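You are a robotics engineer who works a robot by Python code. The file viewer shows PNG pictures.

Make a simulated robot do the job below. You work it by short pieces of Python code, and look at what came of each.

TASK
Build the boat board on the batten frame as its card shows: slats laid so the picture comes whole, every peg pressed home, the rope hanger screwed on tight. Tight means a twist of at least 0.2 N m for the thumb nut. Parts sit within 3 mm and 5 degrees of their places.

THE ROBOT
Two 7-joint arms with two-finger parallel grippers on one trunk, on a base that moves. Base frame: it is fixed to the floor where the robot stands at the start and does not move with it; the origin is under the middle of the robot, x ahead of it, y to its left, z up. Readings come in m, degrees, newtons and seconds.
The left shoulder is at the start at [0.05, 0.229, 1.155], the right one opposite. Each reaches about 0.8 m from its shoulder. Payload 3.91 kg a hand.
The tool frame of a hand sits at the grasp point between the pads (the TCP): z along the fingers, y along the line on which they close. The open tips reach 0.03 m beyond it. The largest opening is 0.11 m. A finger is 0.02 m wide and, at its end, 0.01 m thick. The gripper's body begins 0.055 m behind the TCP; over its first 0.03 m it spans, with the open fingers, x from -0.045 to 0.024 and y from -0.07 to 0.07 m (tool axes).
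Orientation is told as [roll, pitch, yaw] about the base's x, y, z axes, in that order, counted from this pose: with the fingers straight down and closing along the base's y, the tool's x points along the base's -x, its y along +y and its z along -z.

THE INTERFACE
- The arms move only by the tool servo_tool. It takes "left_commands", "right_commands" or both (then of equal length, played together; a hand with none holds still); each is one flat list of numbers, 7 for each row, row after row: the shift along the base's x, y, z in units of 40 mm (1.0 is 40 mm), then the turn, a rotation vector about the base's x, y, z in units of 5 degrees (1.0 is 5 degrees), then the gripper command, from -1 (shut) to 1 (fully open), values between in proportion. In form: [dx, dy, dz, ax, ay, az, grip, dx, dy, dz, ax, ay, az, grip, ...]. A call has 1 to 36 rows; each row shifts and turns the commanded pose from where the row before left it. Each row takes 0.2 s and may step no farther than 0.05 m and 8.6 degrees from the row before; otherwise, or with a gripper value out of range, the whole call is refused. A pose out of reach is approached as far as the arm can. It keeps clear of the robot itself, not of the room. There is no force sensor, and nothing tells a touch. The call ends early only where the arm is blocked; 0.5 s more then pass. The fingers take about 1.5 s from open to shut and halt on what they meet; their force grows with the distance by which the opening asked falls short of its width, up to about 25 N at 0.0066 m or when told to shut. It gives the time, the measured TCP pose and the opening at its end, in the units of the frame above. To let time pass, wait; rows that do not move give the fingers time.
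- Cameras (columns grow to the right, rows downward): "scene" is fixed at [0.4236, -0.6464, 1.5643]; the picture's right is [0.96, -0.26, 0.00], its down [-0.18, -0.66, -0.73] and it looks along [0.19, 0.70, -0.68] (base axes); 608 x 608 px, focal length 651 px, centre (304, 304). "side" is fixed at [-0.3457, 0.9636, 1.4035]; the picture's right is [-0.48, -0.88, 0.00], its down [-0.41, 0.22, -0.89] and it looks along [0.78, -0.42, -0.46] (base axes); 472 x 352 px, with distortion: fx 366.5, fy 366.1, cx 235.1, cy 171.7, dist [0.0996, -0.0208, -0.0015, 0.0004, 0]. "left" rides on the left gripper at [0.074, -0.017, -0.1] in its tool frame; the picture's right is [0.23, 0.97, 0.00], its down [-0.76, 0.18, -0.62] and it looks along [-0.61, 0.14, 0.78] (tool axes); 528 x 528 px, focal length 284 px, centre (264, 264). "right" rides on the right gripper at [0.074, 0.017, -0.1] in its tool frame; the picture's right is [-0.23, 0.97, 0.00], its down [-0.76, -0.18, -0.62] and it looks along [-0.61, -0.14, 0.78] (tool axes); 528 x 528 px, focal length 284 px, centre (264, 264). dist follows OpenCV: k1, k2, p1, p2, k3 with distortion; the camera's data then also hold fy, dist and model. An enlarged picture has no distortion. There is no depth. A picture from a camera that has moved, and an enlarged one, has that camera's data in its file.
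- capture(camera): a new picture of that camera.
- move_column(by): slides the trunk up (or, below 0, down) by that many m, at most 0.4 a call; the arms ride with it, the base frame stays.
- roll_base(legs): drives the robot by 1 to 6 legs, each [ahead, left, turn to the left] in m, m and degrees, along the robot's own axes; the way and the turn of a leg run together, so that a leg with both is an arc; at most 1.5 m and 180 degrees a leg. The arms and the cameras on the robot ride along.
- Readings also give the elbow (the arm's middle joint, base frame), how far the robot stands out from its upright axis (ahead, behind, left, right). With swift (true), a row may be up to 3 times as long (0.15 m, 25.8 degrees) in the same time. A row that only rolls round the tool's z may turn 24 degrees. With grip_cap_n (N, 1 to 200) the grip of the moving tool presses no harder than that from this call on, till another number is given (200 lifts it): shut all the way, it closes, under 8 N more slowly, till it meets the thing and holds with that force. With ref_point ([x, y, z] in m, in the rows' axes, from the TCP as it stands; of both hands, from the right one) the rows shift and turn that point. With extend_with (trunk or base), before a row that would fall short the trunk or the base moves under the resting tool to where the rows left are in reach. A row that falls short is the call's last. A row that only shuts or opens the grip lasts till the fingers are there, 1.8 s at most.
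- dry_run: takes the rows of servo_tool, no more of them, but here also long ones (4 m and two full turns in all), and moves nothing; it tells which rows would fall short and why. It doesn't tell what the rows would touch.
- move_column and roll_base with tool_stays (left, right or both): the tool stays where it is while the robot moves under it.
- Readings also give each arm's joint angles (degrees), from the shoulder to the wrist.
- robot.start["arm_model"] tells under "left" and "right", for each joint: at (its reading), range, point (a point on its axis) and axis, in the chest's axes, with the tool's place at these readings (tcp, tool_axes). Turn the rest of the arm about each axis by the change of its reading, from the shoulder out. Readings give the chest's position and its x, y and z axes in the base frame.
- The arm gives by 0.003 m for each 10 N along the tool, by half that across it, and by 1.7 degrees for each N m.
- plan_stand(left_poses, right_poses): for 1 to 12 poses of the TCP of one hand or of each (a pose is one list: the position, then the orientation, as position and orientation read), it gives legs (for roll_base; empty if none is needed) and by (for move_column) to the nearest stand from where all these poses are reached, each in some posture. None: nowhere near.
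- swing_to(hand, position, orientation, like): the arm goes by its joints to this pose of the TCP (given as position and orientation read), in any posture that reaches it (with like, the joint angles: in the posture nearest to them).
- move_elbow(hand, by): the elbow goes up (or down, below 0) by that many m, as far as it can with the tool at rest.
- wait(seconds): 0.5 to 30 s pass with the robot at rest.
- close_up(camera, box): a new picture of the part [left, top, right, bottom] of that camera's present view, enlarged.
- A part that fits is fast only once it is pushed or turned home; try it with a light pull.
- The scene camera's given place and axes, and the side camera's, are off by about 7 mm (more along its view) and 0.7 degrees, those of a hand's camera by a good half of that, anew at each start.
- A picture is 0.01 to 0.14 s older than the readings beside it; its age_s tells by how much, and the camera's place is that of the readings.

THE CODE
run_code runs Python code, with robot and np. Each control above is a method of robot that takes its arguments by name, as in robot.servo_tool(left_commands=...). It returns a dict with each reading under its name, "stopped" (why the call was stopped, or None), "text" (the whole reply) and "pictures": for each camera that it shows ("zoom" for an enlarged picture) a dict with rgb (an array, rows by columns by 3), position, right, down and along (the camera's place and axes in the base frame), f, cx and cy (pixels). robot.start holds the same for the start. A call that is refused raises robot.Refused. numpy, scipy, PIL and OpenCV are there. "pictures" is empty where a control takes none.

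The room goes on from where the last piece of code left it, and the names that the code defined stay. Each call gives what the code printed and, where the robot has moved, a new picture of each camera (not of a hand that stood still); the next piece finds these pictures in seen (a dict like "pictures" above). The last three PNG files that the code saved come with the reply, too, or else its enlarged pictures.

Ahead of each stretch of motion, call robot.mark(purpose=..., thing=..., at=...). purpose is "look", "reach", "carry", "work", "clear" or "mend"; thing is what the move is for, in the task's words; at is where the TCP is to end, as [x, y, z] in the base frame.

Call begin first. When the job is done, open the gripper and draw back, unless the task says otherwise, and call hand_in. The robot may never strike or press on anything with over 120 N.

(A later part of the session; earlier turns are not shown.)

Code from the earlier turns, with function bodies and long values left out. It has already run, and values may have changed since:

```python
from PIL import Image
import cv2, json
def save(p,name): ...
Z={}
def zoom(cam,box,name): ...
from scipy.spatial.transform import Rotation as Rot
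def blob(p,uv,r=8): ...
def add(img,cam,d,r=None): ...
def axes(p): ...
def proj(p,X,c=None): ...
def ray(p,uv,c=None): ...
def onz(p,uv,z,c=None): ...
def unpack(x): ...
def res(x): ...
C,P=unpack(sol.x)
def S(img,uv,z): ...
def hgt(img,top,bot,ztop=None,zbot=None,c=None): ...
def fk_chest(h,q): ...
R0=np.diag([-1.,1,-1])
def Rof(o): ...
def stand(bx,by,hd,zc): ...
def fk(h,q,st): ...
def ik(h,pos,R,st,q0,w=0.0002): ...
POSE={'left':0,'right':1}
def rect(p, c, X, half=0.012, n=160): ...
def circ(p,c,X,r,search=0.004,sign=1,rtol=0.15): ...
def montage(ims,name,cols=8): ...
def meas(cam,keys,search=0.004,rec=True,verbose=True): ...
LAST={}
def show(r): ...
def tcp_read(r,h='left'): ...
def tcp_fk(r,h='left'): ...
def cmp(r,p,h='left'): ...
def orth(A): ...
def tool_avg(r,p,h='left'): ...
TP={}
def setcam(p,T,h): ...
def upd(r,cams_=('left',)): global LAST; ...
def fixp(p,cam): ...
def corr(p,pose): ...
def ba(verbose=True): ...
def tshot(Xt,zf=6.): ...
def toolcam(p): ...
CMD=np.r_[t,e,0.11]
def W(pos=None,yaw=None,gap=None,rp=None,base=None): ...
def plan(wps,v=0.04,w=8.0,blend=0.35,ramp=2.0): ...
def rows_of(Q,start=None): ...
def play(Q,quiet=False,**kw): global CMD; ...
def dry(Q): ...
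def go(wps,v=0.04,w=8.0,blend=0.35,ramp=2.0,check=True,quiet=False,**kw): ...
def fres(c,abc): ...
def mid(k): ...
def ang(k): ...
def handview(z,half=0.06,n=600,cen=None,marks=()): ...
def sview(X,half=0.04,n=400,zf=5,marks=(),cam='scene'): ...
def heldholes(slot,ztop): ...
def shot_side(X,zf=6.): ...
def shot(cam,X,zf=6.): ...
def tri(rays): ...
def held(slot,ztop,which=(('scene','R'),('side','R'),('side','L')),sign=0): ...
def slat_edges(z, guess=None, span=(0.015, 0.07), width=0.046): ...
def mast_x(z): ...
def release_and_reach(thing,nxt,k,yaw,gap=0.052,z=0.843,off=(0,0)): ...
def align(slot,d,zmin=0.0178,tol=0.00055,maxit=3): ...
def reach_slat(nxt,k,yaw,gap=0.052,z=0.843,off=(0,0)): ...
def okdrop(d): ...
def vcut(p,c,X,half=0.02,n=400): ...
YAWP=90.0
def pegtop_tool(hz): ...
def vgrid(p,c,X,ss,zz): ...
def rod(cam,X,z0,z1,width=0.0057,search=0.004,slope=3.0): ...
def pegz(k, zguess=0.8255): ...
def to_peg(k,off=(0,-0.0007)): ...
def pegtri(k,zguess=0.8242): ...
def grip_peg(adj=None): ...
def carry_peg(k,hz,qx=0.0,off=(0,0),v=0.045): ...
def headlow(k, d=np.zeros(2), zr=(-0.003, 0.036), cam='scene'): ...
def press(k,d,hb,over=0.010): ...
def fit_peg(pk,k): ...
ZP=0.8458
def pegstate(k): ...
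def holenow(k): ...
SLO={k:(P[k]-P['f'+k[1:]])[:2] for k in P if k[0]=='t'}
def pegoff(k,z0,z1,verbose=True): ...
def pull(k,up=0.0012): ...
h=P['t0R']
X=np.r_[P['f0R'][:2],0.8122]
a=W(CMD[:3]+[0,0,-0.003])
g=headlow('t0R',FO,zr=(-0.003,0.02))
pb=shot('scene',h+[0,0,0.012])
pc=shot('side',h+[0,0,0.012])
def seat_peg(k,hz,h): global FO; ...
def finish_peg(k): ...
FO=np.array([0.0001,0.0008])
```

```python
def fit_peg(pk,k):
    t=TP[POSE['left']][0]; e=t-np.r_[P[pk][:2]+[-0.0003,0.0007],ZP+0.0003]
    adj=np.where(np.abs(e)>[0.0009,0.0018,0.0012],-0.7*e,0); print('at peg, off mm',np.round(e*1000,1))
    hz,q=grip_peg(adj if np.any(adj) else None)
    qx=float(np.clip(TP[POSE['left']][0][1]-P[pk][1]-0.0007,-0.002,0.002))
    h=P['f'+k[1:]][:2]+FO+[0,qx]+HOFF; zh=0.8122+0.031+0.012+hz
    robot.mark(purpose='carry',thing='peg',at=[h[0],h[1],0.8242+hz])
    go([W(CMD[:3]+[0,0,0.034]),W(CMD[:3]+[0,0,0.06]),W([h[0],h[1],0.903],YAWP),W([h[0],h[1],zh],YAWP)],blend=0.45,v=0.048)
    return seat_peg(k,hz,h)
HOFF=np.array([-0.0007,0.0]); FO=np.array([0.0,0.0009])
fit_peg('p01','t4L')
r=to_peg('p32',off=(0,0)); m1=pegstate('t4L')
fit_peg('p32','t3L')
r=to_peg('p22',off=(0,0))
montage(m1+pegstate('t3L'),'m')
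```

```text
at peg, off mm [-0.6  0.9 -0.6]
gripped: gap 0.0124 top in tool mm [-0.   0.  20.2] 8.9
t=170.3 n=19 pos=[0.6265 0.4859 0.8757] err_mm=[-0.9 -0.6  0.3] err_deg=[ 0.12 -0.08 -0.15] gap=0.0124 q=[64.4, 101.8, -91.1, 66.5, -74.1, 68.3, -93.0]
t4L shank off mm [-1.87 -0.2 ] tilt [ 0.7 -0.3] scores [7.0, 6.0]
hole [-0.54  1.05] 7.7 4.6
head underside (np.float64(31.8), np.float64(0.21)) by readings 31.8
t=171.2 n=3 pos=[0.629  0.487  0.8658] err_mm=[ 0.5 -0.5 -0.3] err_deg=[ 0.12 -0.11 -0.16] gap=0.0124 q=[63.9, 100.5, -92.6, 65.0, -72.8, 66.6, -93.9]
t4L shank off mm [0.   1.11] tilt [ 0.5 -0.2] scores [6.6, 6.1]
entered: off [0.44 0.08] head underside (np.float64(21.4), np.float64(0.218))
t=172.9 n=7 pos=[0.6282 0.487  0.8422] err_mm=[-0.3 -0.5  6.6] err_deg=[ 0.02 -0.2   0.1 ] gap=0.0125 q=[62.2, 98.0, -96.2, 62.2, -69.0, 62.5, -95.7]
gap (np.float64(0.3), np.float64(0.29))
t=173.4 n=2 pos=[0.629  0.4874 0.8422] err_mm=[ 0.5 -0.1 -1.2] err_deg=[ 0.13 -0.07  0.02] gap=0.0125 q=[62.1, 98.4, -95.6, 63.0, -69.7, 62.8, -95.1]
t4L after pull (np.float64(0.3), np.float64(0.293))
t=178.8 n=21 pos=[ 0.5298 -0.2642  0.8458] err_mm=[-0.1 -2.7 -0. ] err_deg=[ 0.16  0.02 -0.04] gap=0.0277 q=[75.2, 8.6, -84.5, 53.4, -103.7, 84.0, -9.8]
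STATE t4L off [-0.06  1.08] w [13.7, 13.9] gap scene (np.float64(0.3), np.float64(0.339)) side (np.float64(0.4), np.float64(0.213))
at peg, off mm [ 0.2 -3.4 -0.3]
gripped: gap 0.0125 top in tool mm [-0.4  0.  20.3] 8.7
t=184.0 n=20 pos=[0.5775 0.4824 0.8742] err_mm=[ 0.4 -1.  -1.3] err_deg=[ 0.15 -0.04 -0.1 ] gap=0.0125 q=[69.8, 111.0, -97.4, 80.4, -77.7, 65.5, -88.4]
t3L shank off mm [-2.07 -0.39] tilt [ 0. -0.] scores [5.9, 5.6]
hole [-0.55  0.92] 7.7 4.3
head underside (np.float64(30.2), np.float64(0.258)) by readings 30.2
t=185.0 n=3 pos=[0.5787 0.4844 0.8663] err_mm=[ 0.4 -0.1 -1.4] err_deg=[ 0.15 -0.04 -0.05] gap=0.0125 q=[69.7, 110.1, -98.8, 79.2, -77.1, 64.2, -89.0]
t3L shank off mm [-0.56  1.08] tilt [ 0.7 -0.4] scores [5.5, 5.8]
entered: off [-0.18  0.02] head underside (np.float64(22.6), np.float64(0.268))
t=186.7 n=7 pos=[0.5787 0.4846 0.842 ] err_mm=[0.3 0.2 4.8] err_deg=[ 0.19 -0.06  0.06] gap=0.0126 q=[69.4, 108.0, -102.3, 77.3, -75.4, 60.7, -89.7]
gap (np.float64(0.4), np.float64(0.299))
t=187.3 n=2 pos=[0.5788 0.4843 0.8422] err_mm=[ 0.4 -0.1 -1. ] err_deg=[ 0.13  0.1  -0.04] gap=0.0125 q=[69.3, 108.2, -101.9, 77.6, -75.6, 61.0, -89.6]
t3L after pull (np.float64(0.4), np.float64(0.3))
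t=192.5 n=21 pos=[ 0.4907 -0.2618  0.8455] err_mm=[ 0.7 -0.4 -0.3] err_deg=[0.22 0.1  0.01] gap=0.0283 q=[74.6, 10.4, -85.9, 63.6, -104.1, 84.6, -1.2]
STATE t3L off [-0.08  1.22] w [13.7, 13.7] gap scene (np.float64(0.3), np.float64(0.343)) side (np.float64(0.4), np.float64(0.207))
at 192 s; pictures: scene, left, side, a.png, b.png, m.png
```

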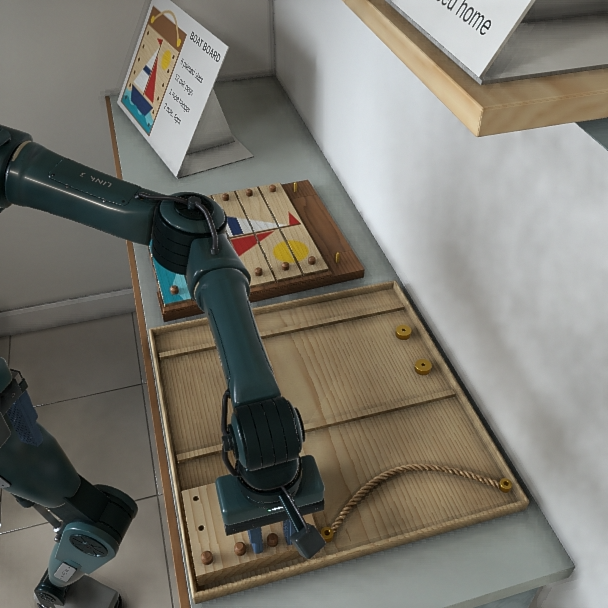

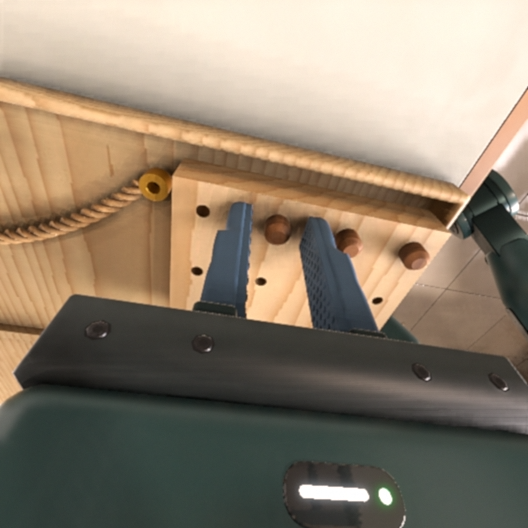

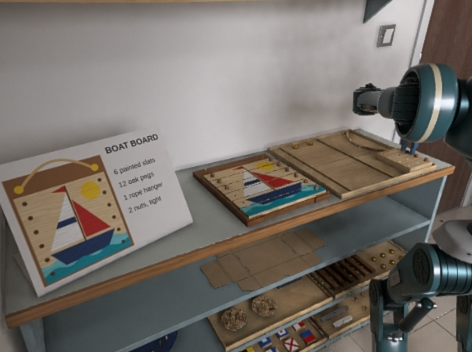

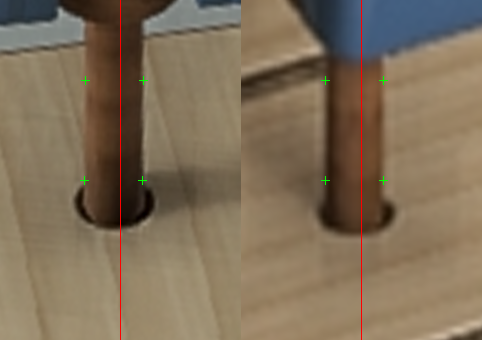

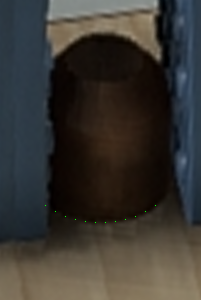

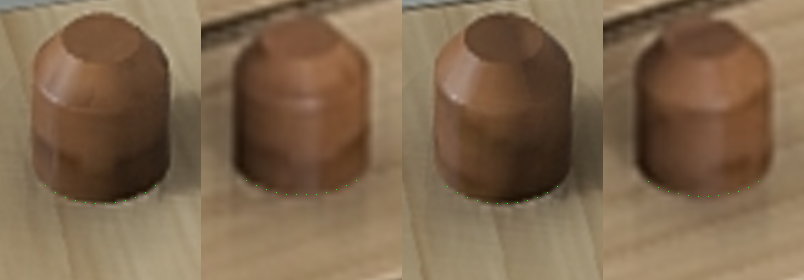

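```python
HOFF=np.array([0.0004,0.0008])
fit_peg('p22','t2L')
r=to_peg('p12',off=(0,0)); m1=pegstate('t2L')
fit_peg('p12','t1L')
r=to_peg('p02',off=(0,0))
montage(m1+pegstate('t1L'),'m')
```

```text
at peg, off mm [ 1.  -1.1 -0.6]
gripped: gap 0.0126 top in tool mm [-1.4 -0.1 21.1] 7.9
t=198.0 n=20 pos=[0.5273 0.4786 0.8741] err_mm=[-0.9 -1.4 -2.1] err_deg=[ 0.12  0.08 -0.  ] gap=0.0126 q=[72.1, 119.8, -100.1, 91.9, -81.3, 64.3, -85.2]
t2L shank off mm [-1.18 -0.83] tilt [0.1 0.8] scores [6.0, 6.0]
hole [-0.02  1.43] 7.8 4.3
head underside (np.float64(29.6), np.float64(0.222)) by readings 29.4
t=198.8 n=3 pos=[0.5301 0.481  0.8678] err_mm=[ 1.  -0.8 -1.3] err_deg=[0.13 0.06 0.01] gap=0.0126 q=[72.2, 118.8, -101.4, 90.6, -80.9, 63.2, -85.8]
t2L shank off mm [0.79 1.96] tilt [ 0.7 -0.4] scores [5.0, 5.9]
entered: off [0.86 0.45] head underside (np.float64(22.8), np.float64(0.233))
t=200.6 n=7 pos=[0.5287 0.4815 0.8424] err_mm=[-0.4 -0.3  4.1] err_deg=[0.13 0.09 0.06] gap=0.0127 q=[72.2, 116.5, -105.9, 88.7, -80.0, 58.8, -86.3]
gap (np.float64(0.5), np.float64(0.232))
t=201.2 n=2 pos=[0.5292 0.4814 0.8428] err_mm=[ 0.1 -0.4 -0.8] err_deg=[0.12 0.28 0.02] gap=0.0126 q=[72.0, 116.6, -105.6, 88.9, -80.1, 59.0, -86.1]
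t2L after pull (np.float64(0.4), np.float64(0.228))
t=206.6 n=21 pos=[ 0.449  -0.2613  0.8442] err_mm=[-1.   0.3 -1.6] err_deg=[ 0.14 -0.11 -0.01] gap=0.0286 q=[74.2, 10.6, -87.7, 71.7, -104.7, 84.7, 6.9]
STATE t2L off [2.   0.44] w [14.1, 13.7] gap scene (np.float64(-2.0), np.float64(0.146)) side (np.float64(-1.1), np.float64(0.169))
at peg, off mm [-0.7 -0.4 -1.9]
gripped: gap 0.0124 top in tool mm [-1.3  0.1 21.2] 8.2
t=211.6 n=20 pos=[0.4786 0.4814 0.8753] err_mm=[ 0.   2.3 -1.1] err_deg=[ 0.16 -0.18 -0.04] gap=0.0124 q=[73.0, 128.5, -102.4, 100.7, -83.8, 62.7, -85.0]
t1L shank off mm [0.27 3.43] tilt [-1.2  1.3] scores [6.3, 5.6]
hole [-0.31  1.28] 7.7 4.7
head underside (np.float64(30.1), np.float64(0.237)) by readings 30.4
t=212.5 n=3 pos=[0.4783 0.4788 0.8671] err_mm=[ 0.1  1.2 -1.7] err_deg=[ 0.15 -0.09 -0.01] gap=0.0125 q=[73.0, 127.8, -103.7, 100.8, -84.2, 61.5, -84.3]
t1L shank off mm [0.06 1.13] tilt [ 0. -0.] scores [5.7, 5.4]
entered: off [ 0.29 -0.23] head underside (np.float64(22.5), np.float64(0.245))
t=214.4 n=7 pos=[0.4782 0.4792 0.8426] err_mm=[-0.   1.7  4.3] err_deg=[ 0.23 -0.25  0.1 ] gap=0.0125 q=[74.4, 125.6, -108.5, 98.9, -85.1, 57.8, -84.0]
gap (np.float64(0.4), np.float64(0.302))
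t=215.0 n=2 pos=[0.4784 0.4789 0.8422] err_mm=[ 0.2  1.4 -1.6] err_deg=[ 0.19 -0.12  0.06] gap=0.0124 q=[74.2, 125.7, -108.3, 99.2, -85.1, 57.9, -83.9]
t1L after pull (np.float64(0.4), np.float64(0.281))
t=220.5 n=21 pos=[ 0.4111 -0.2591  0.8437] err_mm=[ 1.2  2.5 -2.1] err_deg=[ 0.24 -0.11  0.03] gap=0.0286 q=[74.1, 10.0, -89.4, 77.8, -105.0, 84.9, 13.8]
STATE t1L off [-1.63  2.52] w [14.1, 13.9] gap scene (np.float64(-1.2), np.float64(0.073)) side (np.float64(1.4), np.float64(0.211))
at 220 s; pictures: scene, left, side, a.png, b.png, m.png
```

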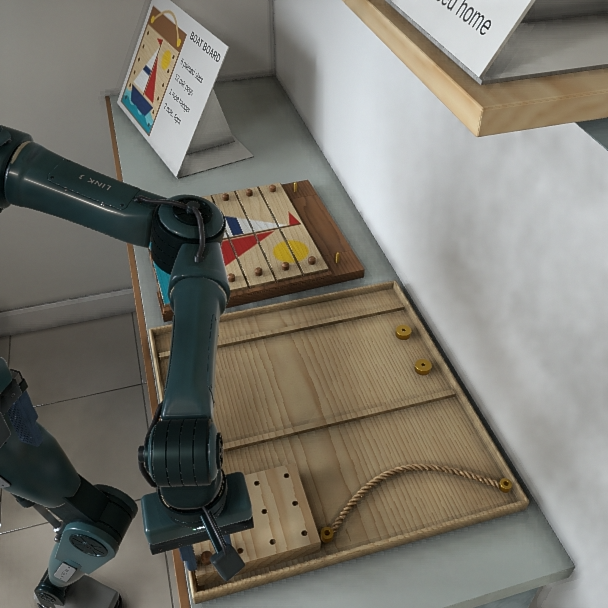

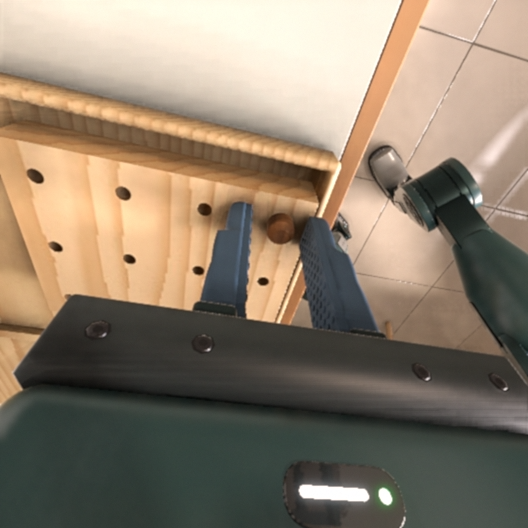

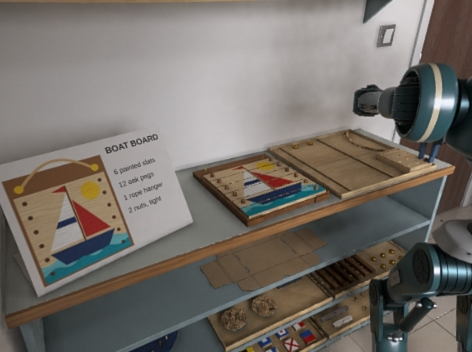

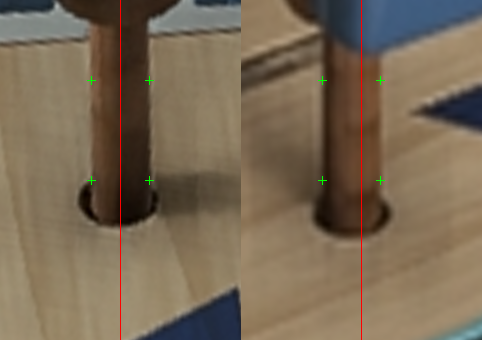

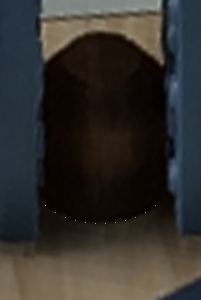

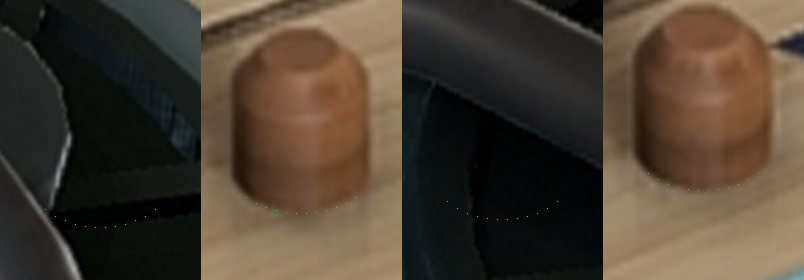

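```python
CMD[:3]+=[0.0005,0.0015,-0.0015]
HOFF=np.array([0.0004,0.0])
fit_peg('p02','t0L')
m=[]
for k in ['t1L','t2L','t3L','t4L','t5L','t1R','t2R','t3R','t4R','t5R']: m+=pegstate(k)
montage(m,'m',10)
```

```text
at peg, off mm [ 1.5  1.8 -2.4]
gripped: gap 0.0127 top in tool mm [-0.8  0.2 20.5] 8.8
t=225.3 n=19 pos=[0.4269 0.4772 0.8744] err_mm=[-1.6  1.  -1.3] err_deg=[ 0.16 -0.11  0.05] gap=0.0127 q=[73.5, 137.1, -105.5, 109.5, -87.0, 60.8, -84.5]
t0L shank off mm [-1.9   0.71] tilt [ 1.  -0.6] scores [6.0, 5.2]
hole [-0.15  2.26] 7.6 3.4
head underside (np.float64(30.0), np.float64(0.268)) by readings 30.2
t=226.2 n=3 pos=[0.4285 0.4777 0.8687] err_mm=[-1.2  0.4  0.4] err_deg=[ 0.17 -0.13  0.07] gap=0.0127 q=[73.8, 136.3, -106.5, 108.9, -87.4, 60.0, -84.3]
t0L shank off mm [-0.09  1.12] tilt [0.  1.5] scores [5.3, 4.3]
entered: off [ 0.15 -0.9 ] head underside (np.float64(24.5), np.float64(0.295))
t=228.0 n=7 pos=[0.4285 0.4774 0.8417] err_mm=[-1.3  0.1  6. ] err_deg=[ 0.28 -0.01  0.15] gap=0.0128 q=[75.2, 133.8, -111.2, 106.9, -89.0, 56.7, -83.5]
gap (np.float64(-0.4), np.float64(0.182))
t=228.6 n=2 pos=[0.4283 0.4774 0.8416] err_mm=[-1.4  0.1 -1.4] err_deg=[ 0.29 -0.    0.14] gap=0.0128 q=[74.9, 134.0, -110.9, 107.3, -89.1, 56.7, -83.3]
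t0L after pull (np.float64(-0.4), np.float64(0.182))
STATE t1L off [-0.07  1.6 ] w [13.7, 13.9] gap scene (np.float64(0.3), np.float64(0.355)) side (np.float64(0.4), np.float64(0.272))
STATE t2L off [-0.    1.54] w [13.7, 13.7] gap scene (np.float64(0.4), np.float64(0.318)) side (np.float64(0.3), np.float64(0.182))
STATE t3L off [-0.08  1.22] w [13.9, 13.7] gap scene (np.float64(0.3), np.float64(0.328)) side (np.float64(0.3), np.float64(0.217))
STATE t4L off [-0.06  1.08] w [13.7, 13.7] gap scene (np.float64(0.3), np.float64(0.337)) side (np.float64(0.4), np.float64(0.233))
STATE t5L off [0.01 0.71] w [13.9, 13.7] gap scene (np.float64(0.4), np.float64(0.337)) side (np.float64(0.5), np.float64(0.243))
STATE t1R off [-1.04  1.5 ] w [13.7, 13.9] gap scene (np.float64(0.5), np.float64(0.306)) side (np.float64(0.7), np.float64(0.215))
STATE t2R off [-1.1   1.22] w [13.7, 13.9] gap scene (np.float64(0.4), np.float64(0.315)) side (np.float64(0.5), np.float64(0.214))
STATE t3R off [-1.08  1.02] w [13.7, 13.9] gap scene (np.float64(0.6), np.float64(0.304)) side (np.float64(0.7), np.float64(0.244))
STATE t4R off [-1.1   0.75] w [13.7, 13.9] gap scene (np.float64(0.5), np.float64(0.344)) side (np.float64(0.6), np.float64(0.257))
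STATE t5R off [-1.19  0.4 ] w [13.9, 13.7] gap scene (np.float64(0.8), np.float64(0.312)) side (np.float64(-1.6), np.float64(0.17))
at 229 s; pictures: scene, left, side, a.png, b.png
```

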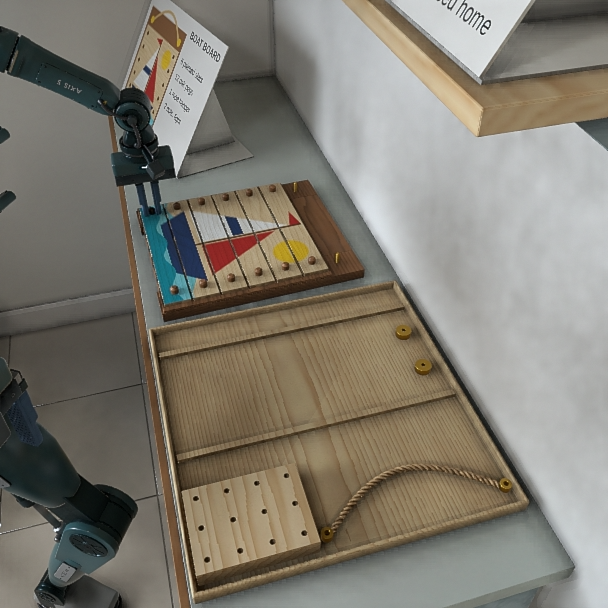

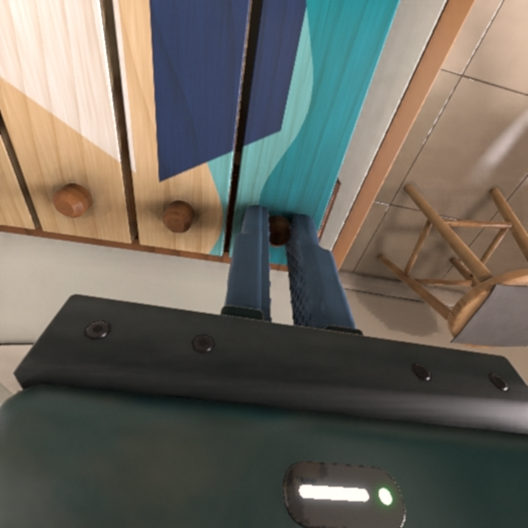

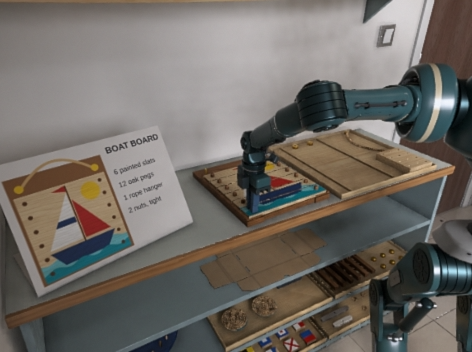

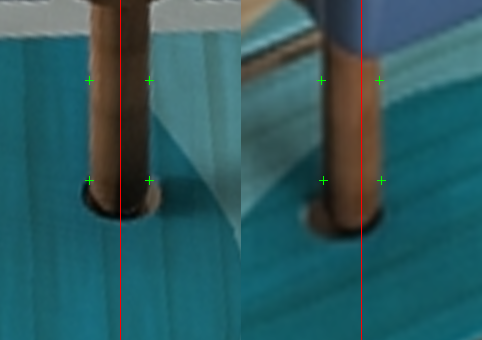

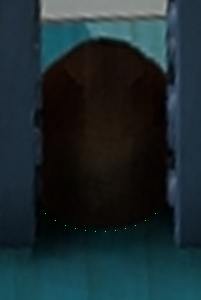

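```python
cs=C['scene']; cd=C['side']
pA=shot('scene',np.array([0.56,-0.26,0.795])); pB=shot('scene',np.array([0.81,-0.26,0.795]))
sA=shot('side',np.array([0.80,-0.24,0.795])); sN=shot('side',np.array([0.79,0.0,0.795]))
Z['sA']=sA; Z['sN']=sN
Image.fromarray(cv2.resize(sA['rgb'],None,fx=2,fy=2,interpolation=cv2.INTER_CUBIC)).save('a.png')
pr=shot('scene',np.array([0.69,-0.23,0.79]),2.6); Z['pr']=pr
im=rect(pr,cs,np.array([0.69,-0.23,0.792]),0.16,800); Image.fromarray(im).save('b.png')
for nm,p,X0_ in(('A',pA,[0.56,-0.262,0.797]),('B',pB,[0.81,-0.262,0.797])):
    for rr in(0.0036,0.008):
        Y,R,sc,v=circ(p,cs,np.array(X0_),rr,0.006,sign=0,rtol=0.12); print(nm,Y,R*2000,sc)
ST={}
ims=[]
for e,X0_ in(('R',[0.739,0.2402,0.8004]),('L',[0.7283,0.490,0.8004])):
    X=np.array(X0_); o=[rod(c,X,0.004,0.016,width=0.0056,search=0.005,slope=0) for c in('scene','side')]
    d=np.linalg.solve(np.array([x[4][:2] for x in o]),[x[0] for x in o]); ST[e]=X+np.r_[d,0]; print(e,ST[e],[(x[2],x[3]) for x in o]); ims+=[x[5] for x in o]
montage(ims,'c'); print(np.linalg.norm(ST['L']-ST['R']),np.degrees(np.arctan2(*(ST['L']-ST['R'])[1::-1])))
print('wall',[S('scene0',u,0.782) for u in [(390,262),(575,568)]],S('studs',(607,365),0.782))
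```

```text
A [ 0.5601 -0.2606  0.797 ] 7.449190147901047 4.831005321030799
A [ 0.5601 -0.2606  0.797 ] 15.981423026990171 3.210590944022497
B [ 0.81   -0.2603  0.797 ] 7.414025711703693 5.813091053550404
B [ 0.81   -0.2603  0.797 ] 16.05075887640092 5.292752419743779
R [0.7372 0.2354 0.8004] [(5.3, np.float64(7.656086008388421)), (5.9, np.float64(0.6978627848993013))]
L [0.7285 0.4903 0.8004] [(5.3, np.float64(5.596296180203671)), (5.3, np.float64(1.9887625979679557))]
0.2549940822530291 91.954652585417
wall [array([0.8425, 0.2326, 0.782 ]), array([ 0.8408, -0.3823,  0.782 ])] [0.8411 0.3121 0.782 ]
at 229 s; pictures: a.png, b.png, c.png
```

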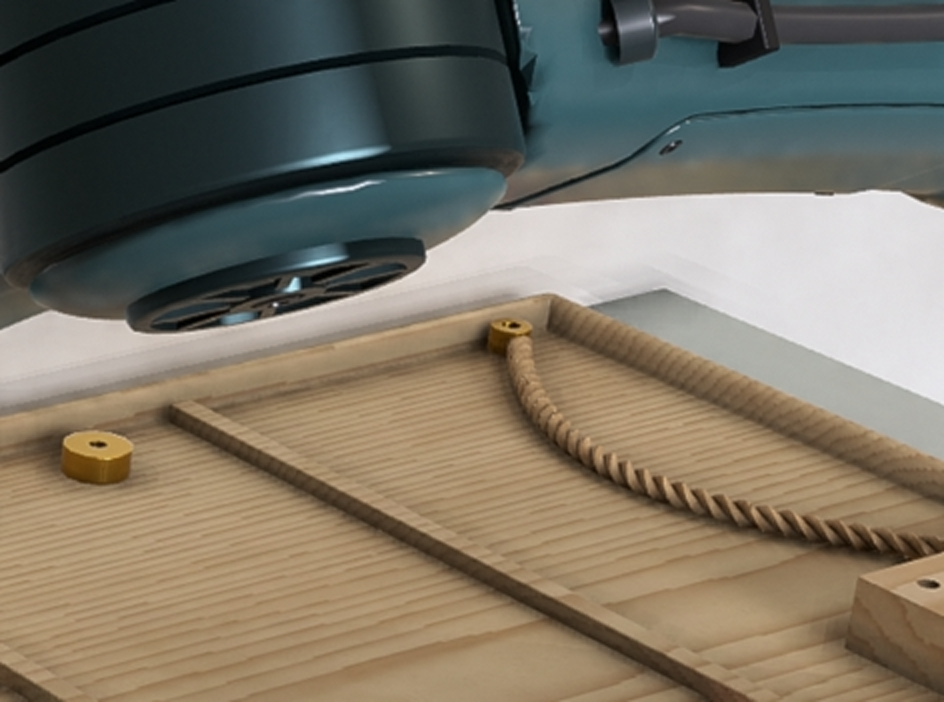

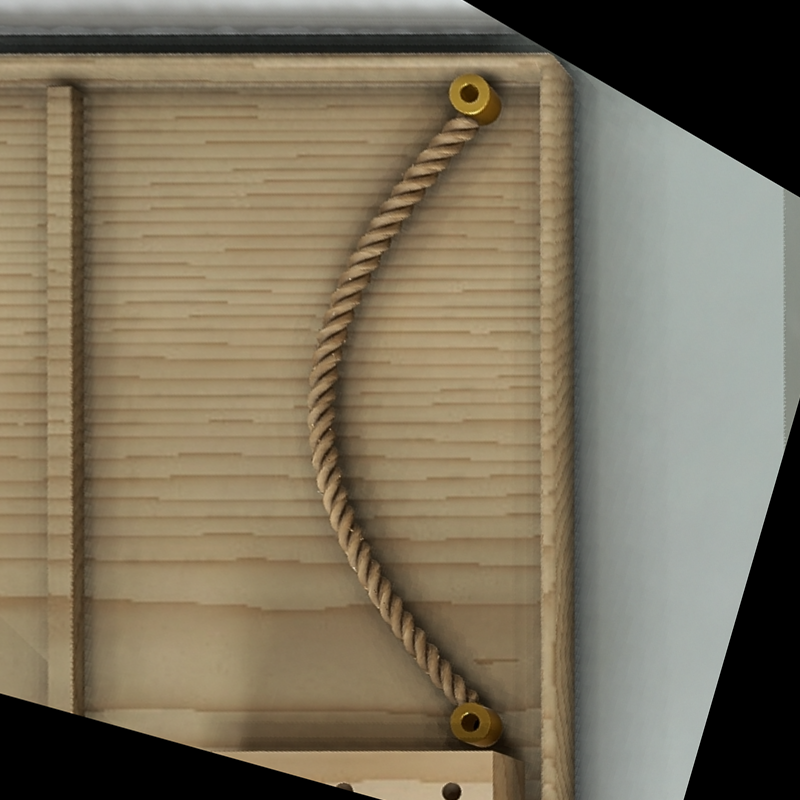

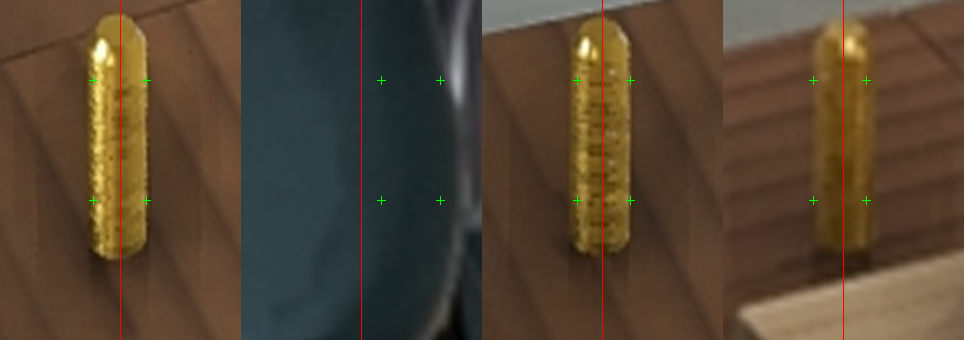

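```python
pr3=robot.close_up(camera='right',box=[200,200,360,360])['pictures']['zoom']; pr3=fixp(pr3,'right'); Z['pr3']=pr3; save(pr3,'a.png')
t,R=TP[POSE['left']]
def overlay(cam,X,zf,pts,name,up=1):
    p=shot(cam,X,zf); im=cv2.resize(p['rgb'],None,fx=up,fy=up,interpolation=cv2.INTER_CUBIC)
    for a,b in pts:
        ua,ub=proj(p,a,C[cam])*up-.5,proj(p,b,C[cam])*up-.5
        cv2.line(im,tuple(int(round(v)) for v in ua),tuple(int(round(v)) for v in ub),(0,255,0),1,cv2.LINE_AA)
    Image.fromarray(im).save(name); return p
def box(x0,x1,y0,y1,z0,z1):
    c=[t+R@np.array([x,y,z]) for x in(x0,x1) for y in(y0,y1) for z in(z0,z1)]
    return [(c[i],c[j]) for i in range(8) for j in range(i+1,8) if bin(i^j).count('1')==1]
L=box(-0.045,0.024,-0.06,0.06,-0.085,-0.055)
overlay('scene',t+[0,0,0.1],4,L,'b.png'); overlay('side',t+[0,0,0.1],4,L,'c.png',2)
```

```text
at 229 s; pictures: a.png, b.png, c.png
```

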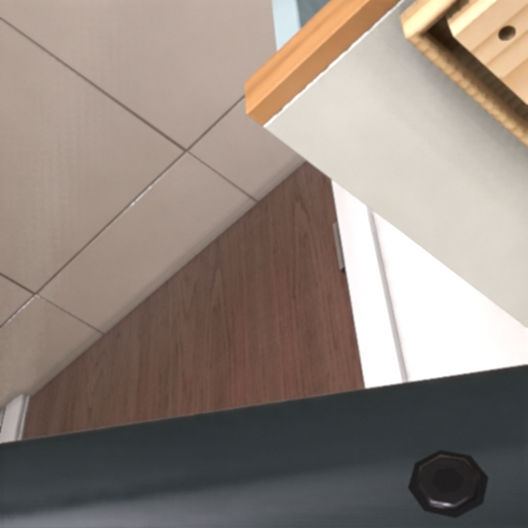

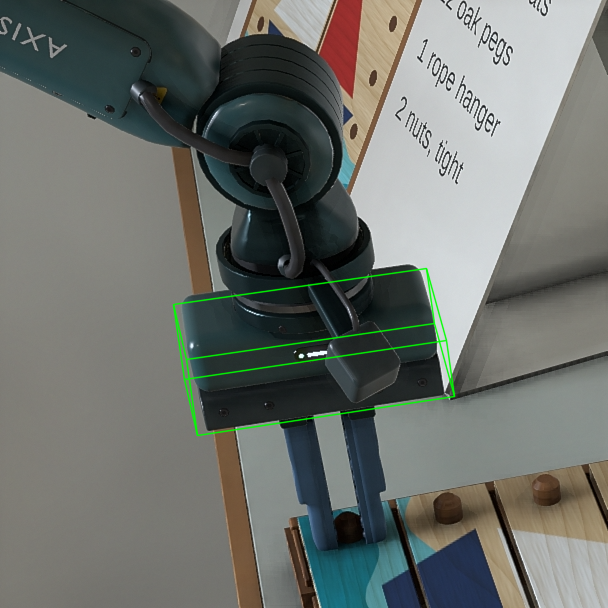

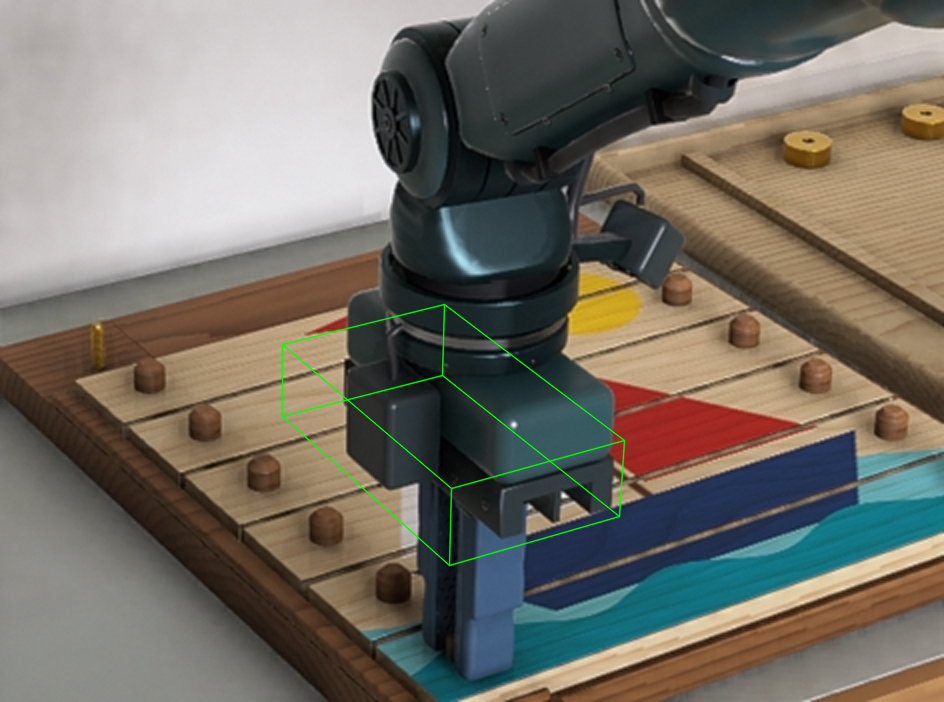

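```python
pp=corr(Z['pr3'],3)
for u in [(305,161),(256,203),(104,334),(30,396)]: print('door foot',onz(pp,np.array(u)+.5,0.0,C['right']))
for u in [(264,125),(400,232),(527,328)]: print('table end',onz(pp,np.array(u)+.5,0.782,C['right']))
# door frame's vertical edges from two cameras
sd_=robot.close_up(camera='side',box=[370,0,472,160])['pictures']['zoom']; Z['sd_']=sd_
Image.fromarray(cv2.resize(sd_['rgb'],None,fx=2,fy=2,interpolation=cv2.INTER_CUBIC)).save('a.png')
sc_=robot.close_up(camera='scene',box=[215,0,345,130])['pictures']['zoom']; Z['sc_']=sc_; save(sc_,'b.png')
sc2=robot.close_up(camera='scene',box=[488,488,608,608])['pictures']['zoom']; Z['sc2']=sc2; save(sc2,'c.png')
```

```text
door foot [ 0.8542 -0.7392  0.    ]
door foot [ 0.8542 -0.8494  0.    ]
door foot [ 0.8551 -1.2496  0.    ]
door foot [ 0.8527 -1.4791  0.    ]
table end [ 0.38   -0.3789  0.782 ]
table end [ 0.4835 -0.3803  0.782 ]
table end [ 0.5965 -0.3799  0.782 ]
at 229 s; pictures: a.png, b.png, c.png
```

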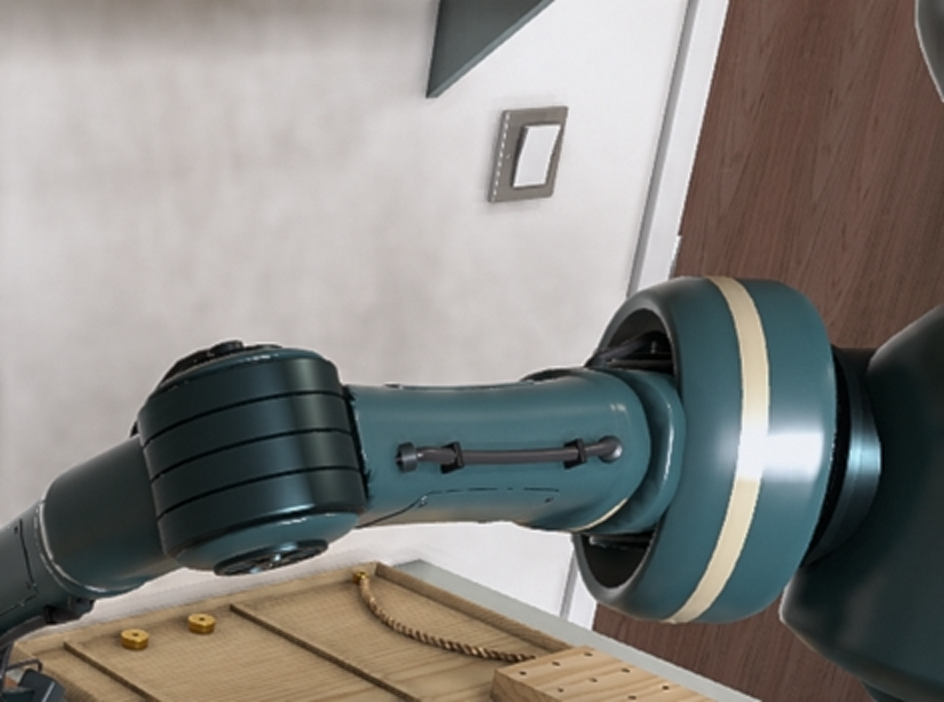

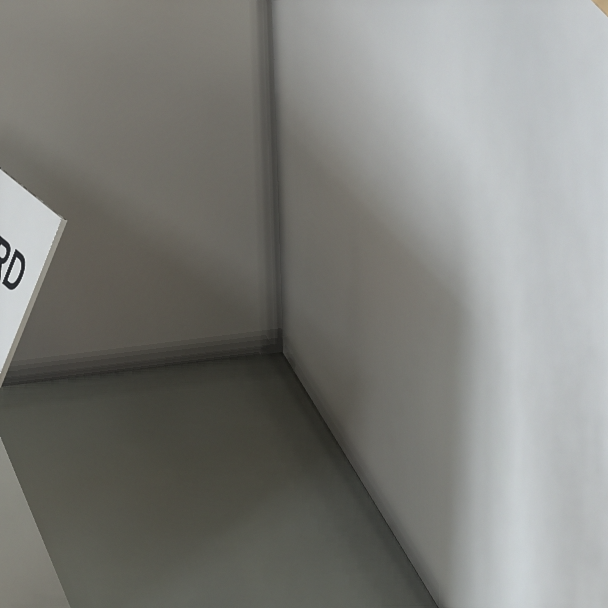

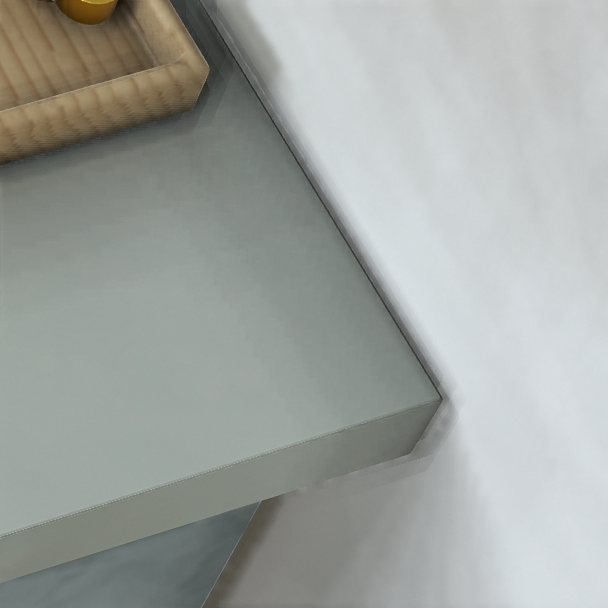

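```python
def xyint(r1,r2):
    (o1,d1),(o2,d2)=r1,r2; s=np.linalg.solve(np.c_[d1[:2],-d2[:2]],(o2-o1)[:2]); return o1+s[0]*d1,o2+s[1]*d2
print('junction',xyint(ray(pp,(400.5,340),C['right']),ray(Z['sd_'],(659/2,143/2),C['side'])))
print('front edge',xyint(ray(pp,(394.5,340),C['right']),ray(Z['sd_'],(668/2,143/2),C['side'])))
print('door edge',xyint(ray(pp,(357.5,340),C['right']),ray(Z['sd_'],(699/2,143/2),C['side'])))
print('table corner',S('sc2',(442,398),0.782),hgt('sc2',(442,398),(412,453),ztop=0.782))
a=robot.close_up(camera='right',box=[290,270,350,330])['pictures']['zoom']; a=corr(fixp(a,'right'),3); Z['ra']=a; save(a,'a.png')
```

```text
junction (array([ 0.8431, -0.6303,  0.4593]), array([ 0.8431, -0.6303,  1.192 ]))
front edge (array([ 0.8334, -0.6315,  0.4645]), array([ 0.8334, -0.6315,  1.193 ]))
door edge (array([ 0.8332, -0.6806,  0.4299]), array([ 0.8332, -0.6806,  1.1902]))
table corner [ 0.842  -0.3802  0.782 ] (array([ 0.842 , -0.3802,  0.782 ]), np.float64(-0.028934820429980544), array([-2.5836, -1.5917]))
at 229 s; pictures: a.png
```

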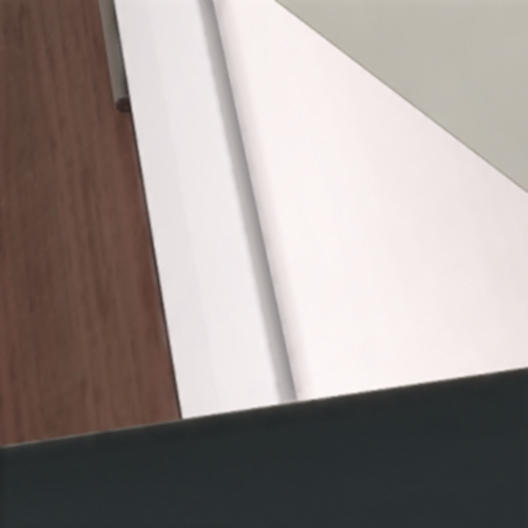

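```python
st=stand(0.04,0.127,-62,1.155)
for k,(pos,yaw,q7) in {'pick':([.61,-.221,.818],30.6,-80),'place':([.77,.442,.83],303,130),'placeHi':([.77,.442,.88],303,130),'n1':([.79,.0455,.818],0,-130),'n2':([.79,-.0345,.818],0,-130),'R':([.739,.24,.845],135,0),'R2':([.739,.24,.845],-15,-160),'L':([.728,.49,.845],340,150)}.items():
    q,e=ik('left',np.array(pos),Rof([0,0,yaw]),st,np.array([72,70,-88,60,-90,75,q7])); print(k,np.round(q),round(e,4),fk('left',q,st)[2][3])
robot.mark(purpose='clear',thing='peg',at=[CMD[0],CMD[1],0.90])
play([W(gap=0.024)],quiet=True)
go([W(np.r_[CMD[:2],0.90])],v=0.03)
robot.mark(purpose='reach',thing='rope hanger',at=[0.61,-0.221,0.818])
before=(np.array(LAST['chest position']),np.array(LAST['chest axes']))
r=robot.roll_base(legs=[[-0.0723,0.0797,-26.6]]); print(r['text']); upd(r)
def resync():
    global CMD
    t,R=TP[POSE['left']]; e=Rot.from_matrix(R@R0.T).as_euler('xyz',degrees=True); e[2]+=360*round((CMD[5]-e[2])/360)
    CMD=np.r_[t,e,CMD[6]]; print('CMD',CMD)
resync()
montage(pegstate('t0L')+pegstate('t0R')+pegstate('t1L'),'m')
```

```text
pick [ 74.  39. -90.  57. -95.  75. -70.] 0.0 [0.5395 0.0606 1.0867]
place [  94.  107. -129.   45.  -64.   65.  117.] 0.0 [0.4971 0.3969 1.1379]
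placeHi [  84.  111. -111.   50.  -70.   72.  121.] 0.0 [0.4843 0.4111 1.1583]
n1 [  67.   71.  -88.   53.  -84.   70. -137.] 0.0 [0.5708 0.2253 1.1083]
n2 [  70.   56.  -86.   39.  -87.   73. -137.] 0.0 [0.5671 0.1489 1.0923]
R [ 70. 104. -99.  81. -80.  62.  -9.] 0.0 [0.5107 0.3807 1.1711]
R2 [  69.  104.  -99.   81.  -79.   62. -159.] 0.0 [0.5108 0.3805 1.1714]
L [  91.  118. -119.   53.  -72.   68.  153.] 0.0 [0.4526 0.4382 1.1441]
t=230.4 n=4 pos=[0.4293 0.4755 0.8999] err_mm=[-0.4 -1.8 -0.1] err_deg=[ 0.3  -0.11  0.04] gap=0.0234 q=[71.5, 138.8, -99.9, 110.8, -84.4, 64.5, -85.0]
time_s: 232.2
left_position: [0.604, 0.3489, 0.8989]
left_orientation: [0.0, -0.2, 63.4]
left_finger_gap: 0.0234
left_joint angles: [71.5, 138.7, -100.0, 110.7, -84.4, 64.5, -84.9]
left_elbow: [0.3619, 0.4741, 1.2174]
right_position: [0.1006, -0.2235, 1.0723]
right_orientation: [0.0, -0.1, -62.2]
right_finger_gap: 0.1098
right_joint angles: [86.2, 33.1, -62.5, 122.3, -78.6, 113.0, -89.2]
right_elbow: [-0.147, -0.3393, 1.143]
trunk travel left (down, up): [-0.37, 0.133]
robot x, y, heading: [0.0408, 0.1204, -62.3]
stands out: [0.387, 0.295, 0.656, 0.452]
chest position: [0.041, 0.1228, 1.1514]
chest axes: [[0.4667, -0.8844, -0.0002], [0.8844, 0.4667, 0.0003], [-0.0002, -0.0003, 1.0]]
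CMD [ 0.6044  0.3495  0.8994  0.0217 -0.2599 63.2977  0.024 ]
STATE t0L off [-0.04  1.62] w [14.1, 13.9] gap scene (np.float64(0.5), np.float64(0.228)) side (np.float64(1.0), np.float64(0.085))
STATE t0R off [-1.21  1.88] w [13.9, 13.7] gap scene (np.float64(0.2), np.float64(0.236)) side (np.float64(0.4), np.float64(0.133))
STATE t1L off [-0.07  1.6 ] w [13.7, 13.9] gap scene (np.float64(0.4), np.float64(0.353)) side (np.float64(0.3), np.float64(0.206))
at 232 s; pictures: scene, right, left, side, m.png
```

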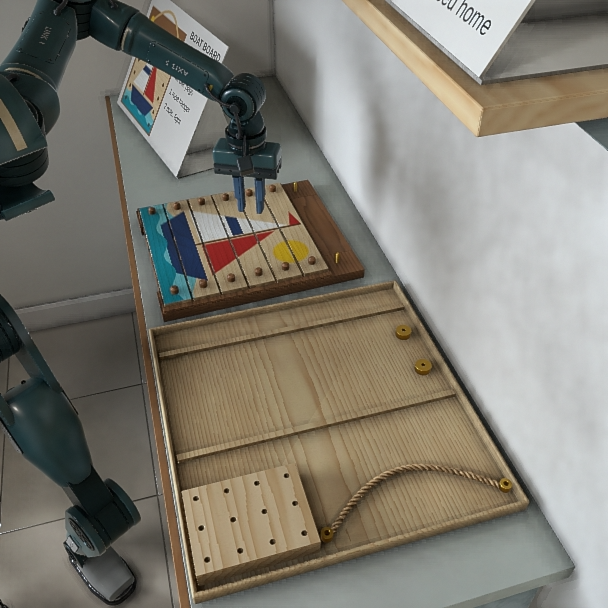

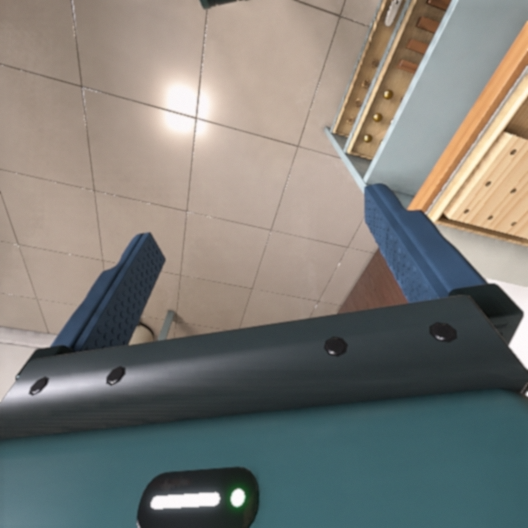

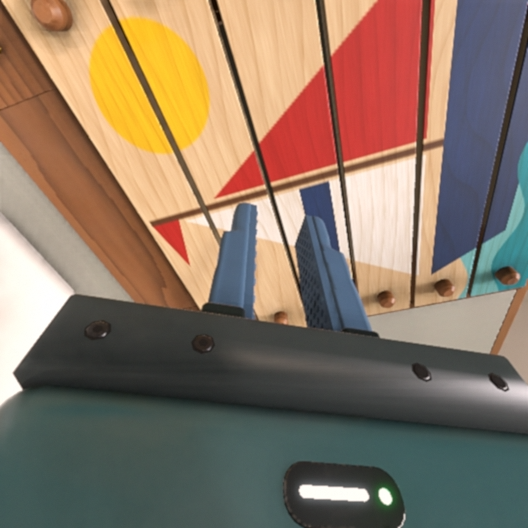

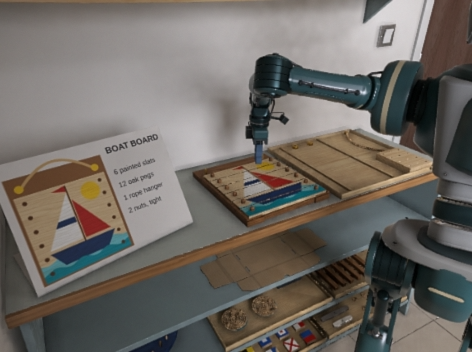

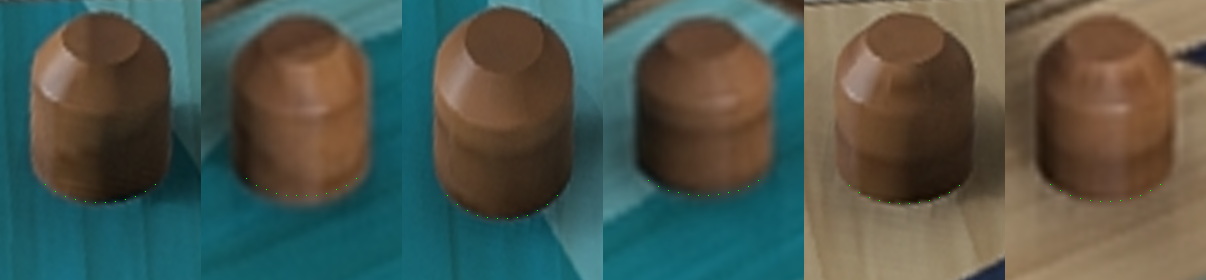

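```python
def studs():
    ims=[]
    for e,X0_ in(('R',[0.7388,0.2403,0.8004]),('L',[0.7283,0.4903,0.8004])):
        X=np.array(X0_); ss=np.arange(-0.008,0.00801,0.0001); zz=np.linspace(0.006,0.017,20); U=[];cc=[]
        for cam in('scene','side'):
            p=shot(cam,X+[0,0,0.01]); im,u=vgrid(p,C[cam],X,ss,zz); f=im.astype(float)
            y=((f[...,1]-f[...,2])/(f[...,0]+15)).mean(0); lo=np.median(np.r_[y[:25],y[-25:]]); hi=np.percentile(y[55:105],30)
            m=np.where(y>(lo+hi)/2)[0]; c=(ss[m[0]]+ss[m[-1]])/2; U.append(u[:2]); cc.append(c); print(e,cam,round(c*1000,2),round((ss[m[-1]]-ss[m[0]])*1000,1),round(lo,2),round(hi,2))
        ST[e]=X+np.r_[np.linalg.solve(np.array(U),cc),0]
    print(ST,np.linalg.norm(ST['L']-ST['R']),np.degrees(np.arctan2(*(ST['L']-ST['R'])[1::-1])))
studs()
G=np.array([0.6101,-0.2212])
robot.mark(purpose='reach',thing='rope hanger',at=[G[0],G[1],0.8175])
r=go([W([G[0],G[1],0.885],30.6,0.024,rp=[0,0]),W([G[0],G[1],0.835],30.6,0.024,rp=[0,0])],blend=0.45,v=0.048)
t,R=TP[POSE['left']]
def toolview(z,half=0.07,n=700,cx=0.02,zf=1.5,marks=()):
    # top view in tool axes: up = tool +x, right = tool +y
    t,R=TP[POSE['left']]; h=t[2]-z; p=toolcam(shot('left',t+R@np.array([cx,0,h]),zf)); s=(np.arange(n)-(n-1)/2)*(2*half/n)
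    Gd=np.stack([cx-s[:,None]+0*s[None,:],s[None,:]+0*s[:,None],np.full((n,n),h)],-1)
    uv=proj(p,Gd.reshape(-1,3),C['left']).reshape(n,n,2)-.5
    im=cv2.remap(p['rgb'],uv[...,0].astype('f'),uv[...,1].astype('f'),cv2.INTER_CUBIC)
    for m in marks: cv2.drawMarker(im,(int(round((n-1)/2+m[1]/(2*half/n))),int(round((n-1)/2-(m[0]-cx)/(2*half/n)))),(0,255,0),cv2.MARKER_CROSS,12,1)
    return im
montage([toolview(0.7915,marks=[(0,0),(0.01,0.012),(0.01,-0.012),(-0.01,0.012),(-0.01,-0.012)])],'m')
XA=np.array([0.5601,-0.2606,0.797]); p=shot('left',XA,4)
for rr in(0.0037,0.008):
    Y,Rr,sc,v=circ(p,C['left'],XA,rr,0.005,sign=0,rtol=0.08); print(Y,Rr*2000,sc)
print('eye A',tri([ray(p,proj(p,Y,C['left']),C['left']),ray(pA,proj(pA,XA,cs),cs)]))
```

```text
R scene -0.0 6.2 0.19 0.45
R side 2.55 10.9 -0.1 0.38
L scene -0.15 6.3 0.18 0.42
L side 0.4 5.4 0.16 0.41
{'R': array([0.7379, 0.2378, 0.8004]), 'L': array([0.7281, 0.49  , 0.8004])} 0.25233284101936687 92.23830788850226
t=235.9 n=15 pos=[ 0.6123 -0.2203  0.8336] err_mm=[ 2.2  0.9 -1.4] err_deg=[ 0.12 -0.06 -0.16] gap=0.0234 q=[72.9, 41.4, -83.1, 59.8, -99.0, 79.8, -68.9]
[ 0.56  -0.261  0.797] 7.438151426012918 3.967561666303406
[ 0.56   -0.2612  0.797 ] 16.01687881565968 3.8730217713280264
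eye A (array([ 0.56  , -0.2613,  0.7983]), np.float64(3.34789678181036e-05))
at 236 s; pictures: scene, left, side, m.png
```

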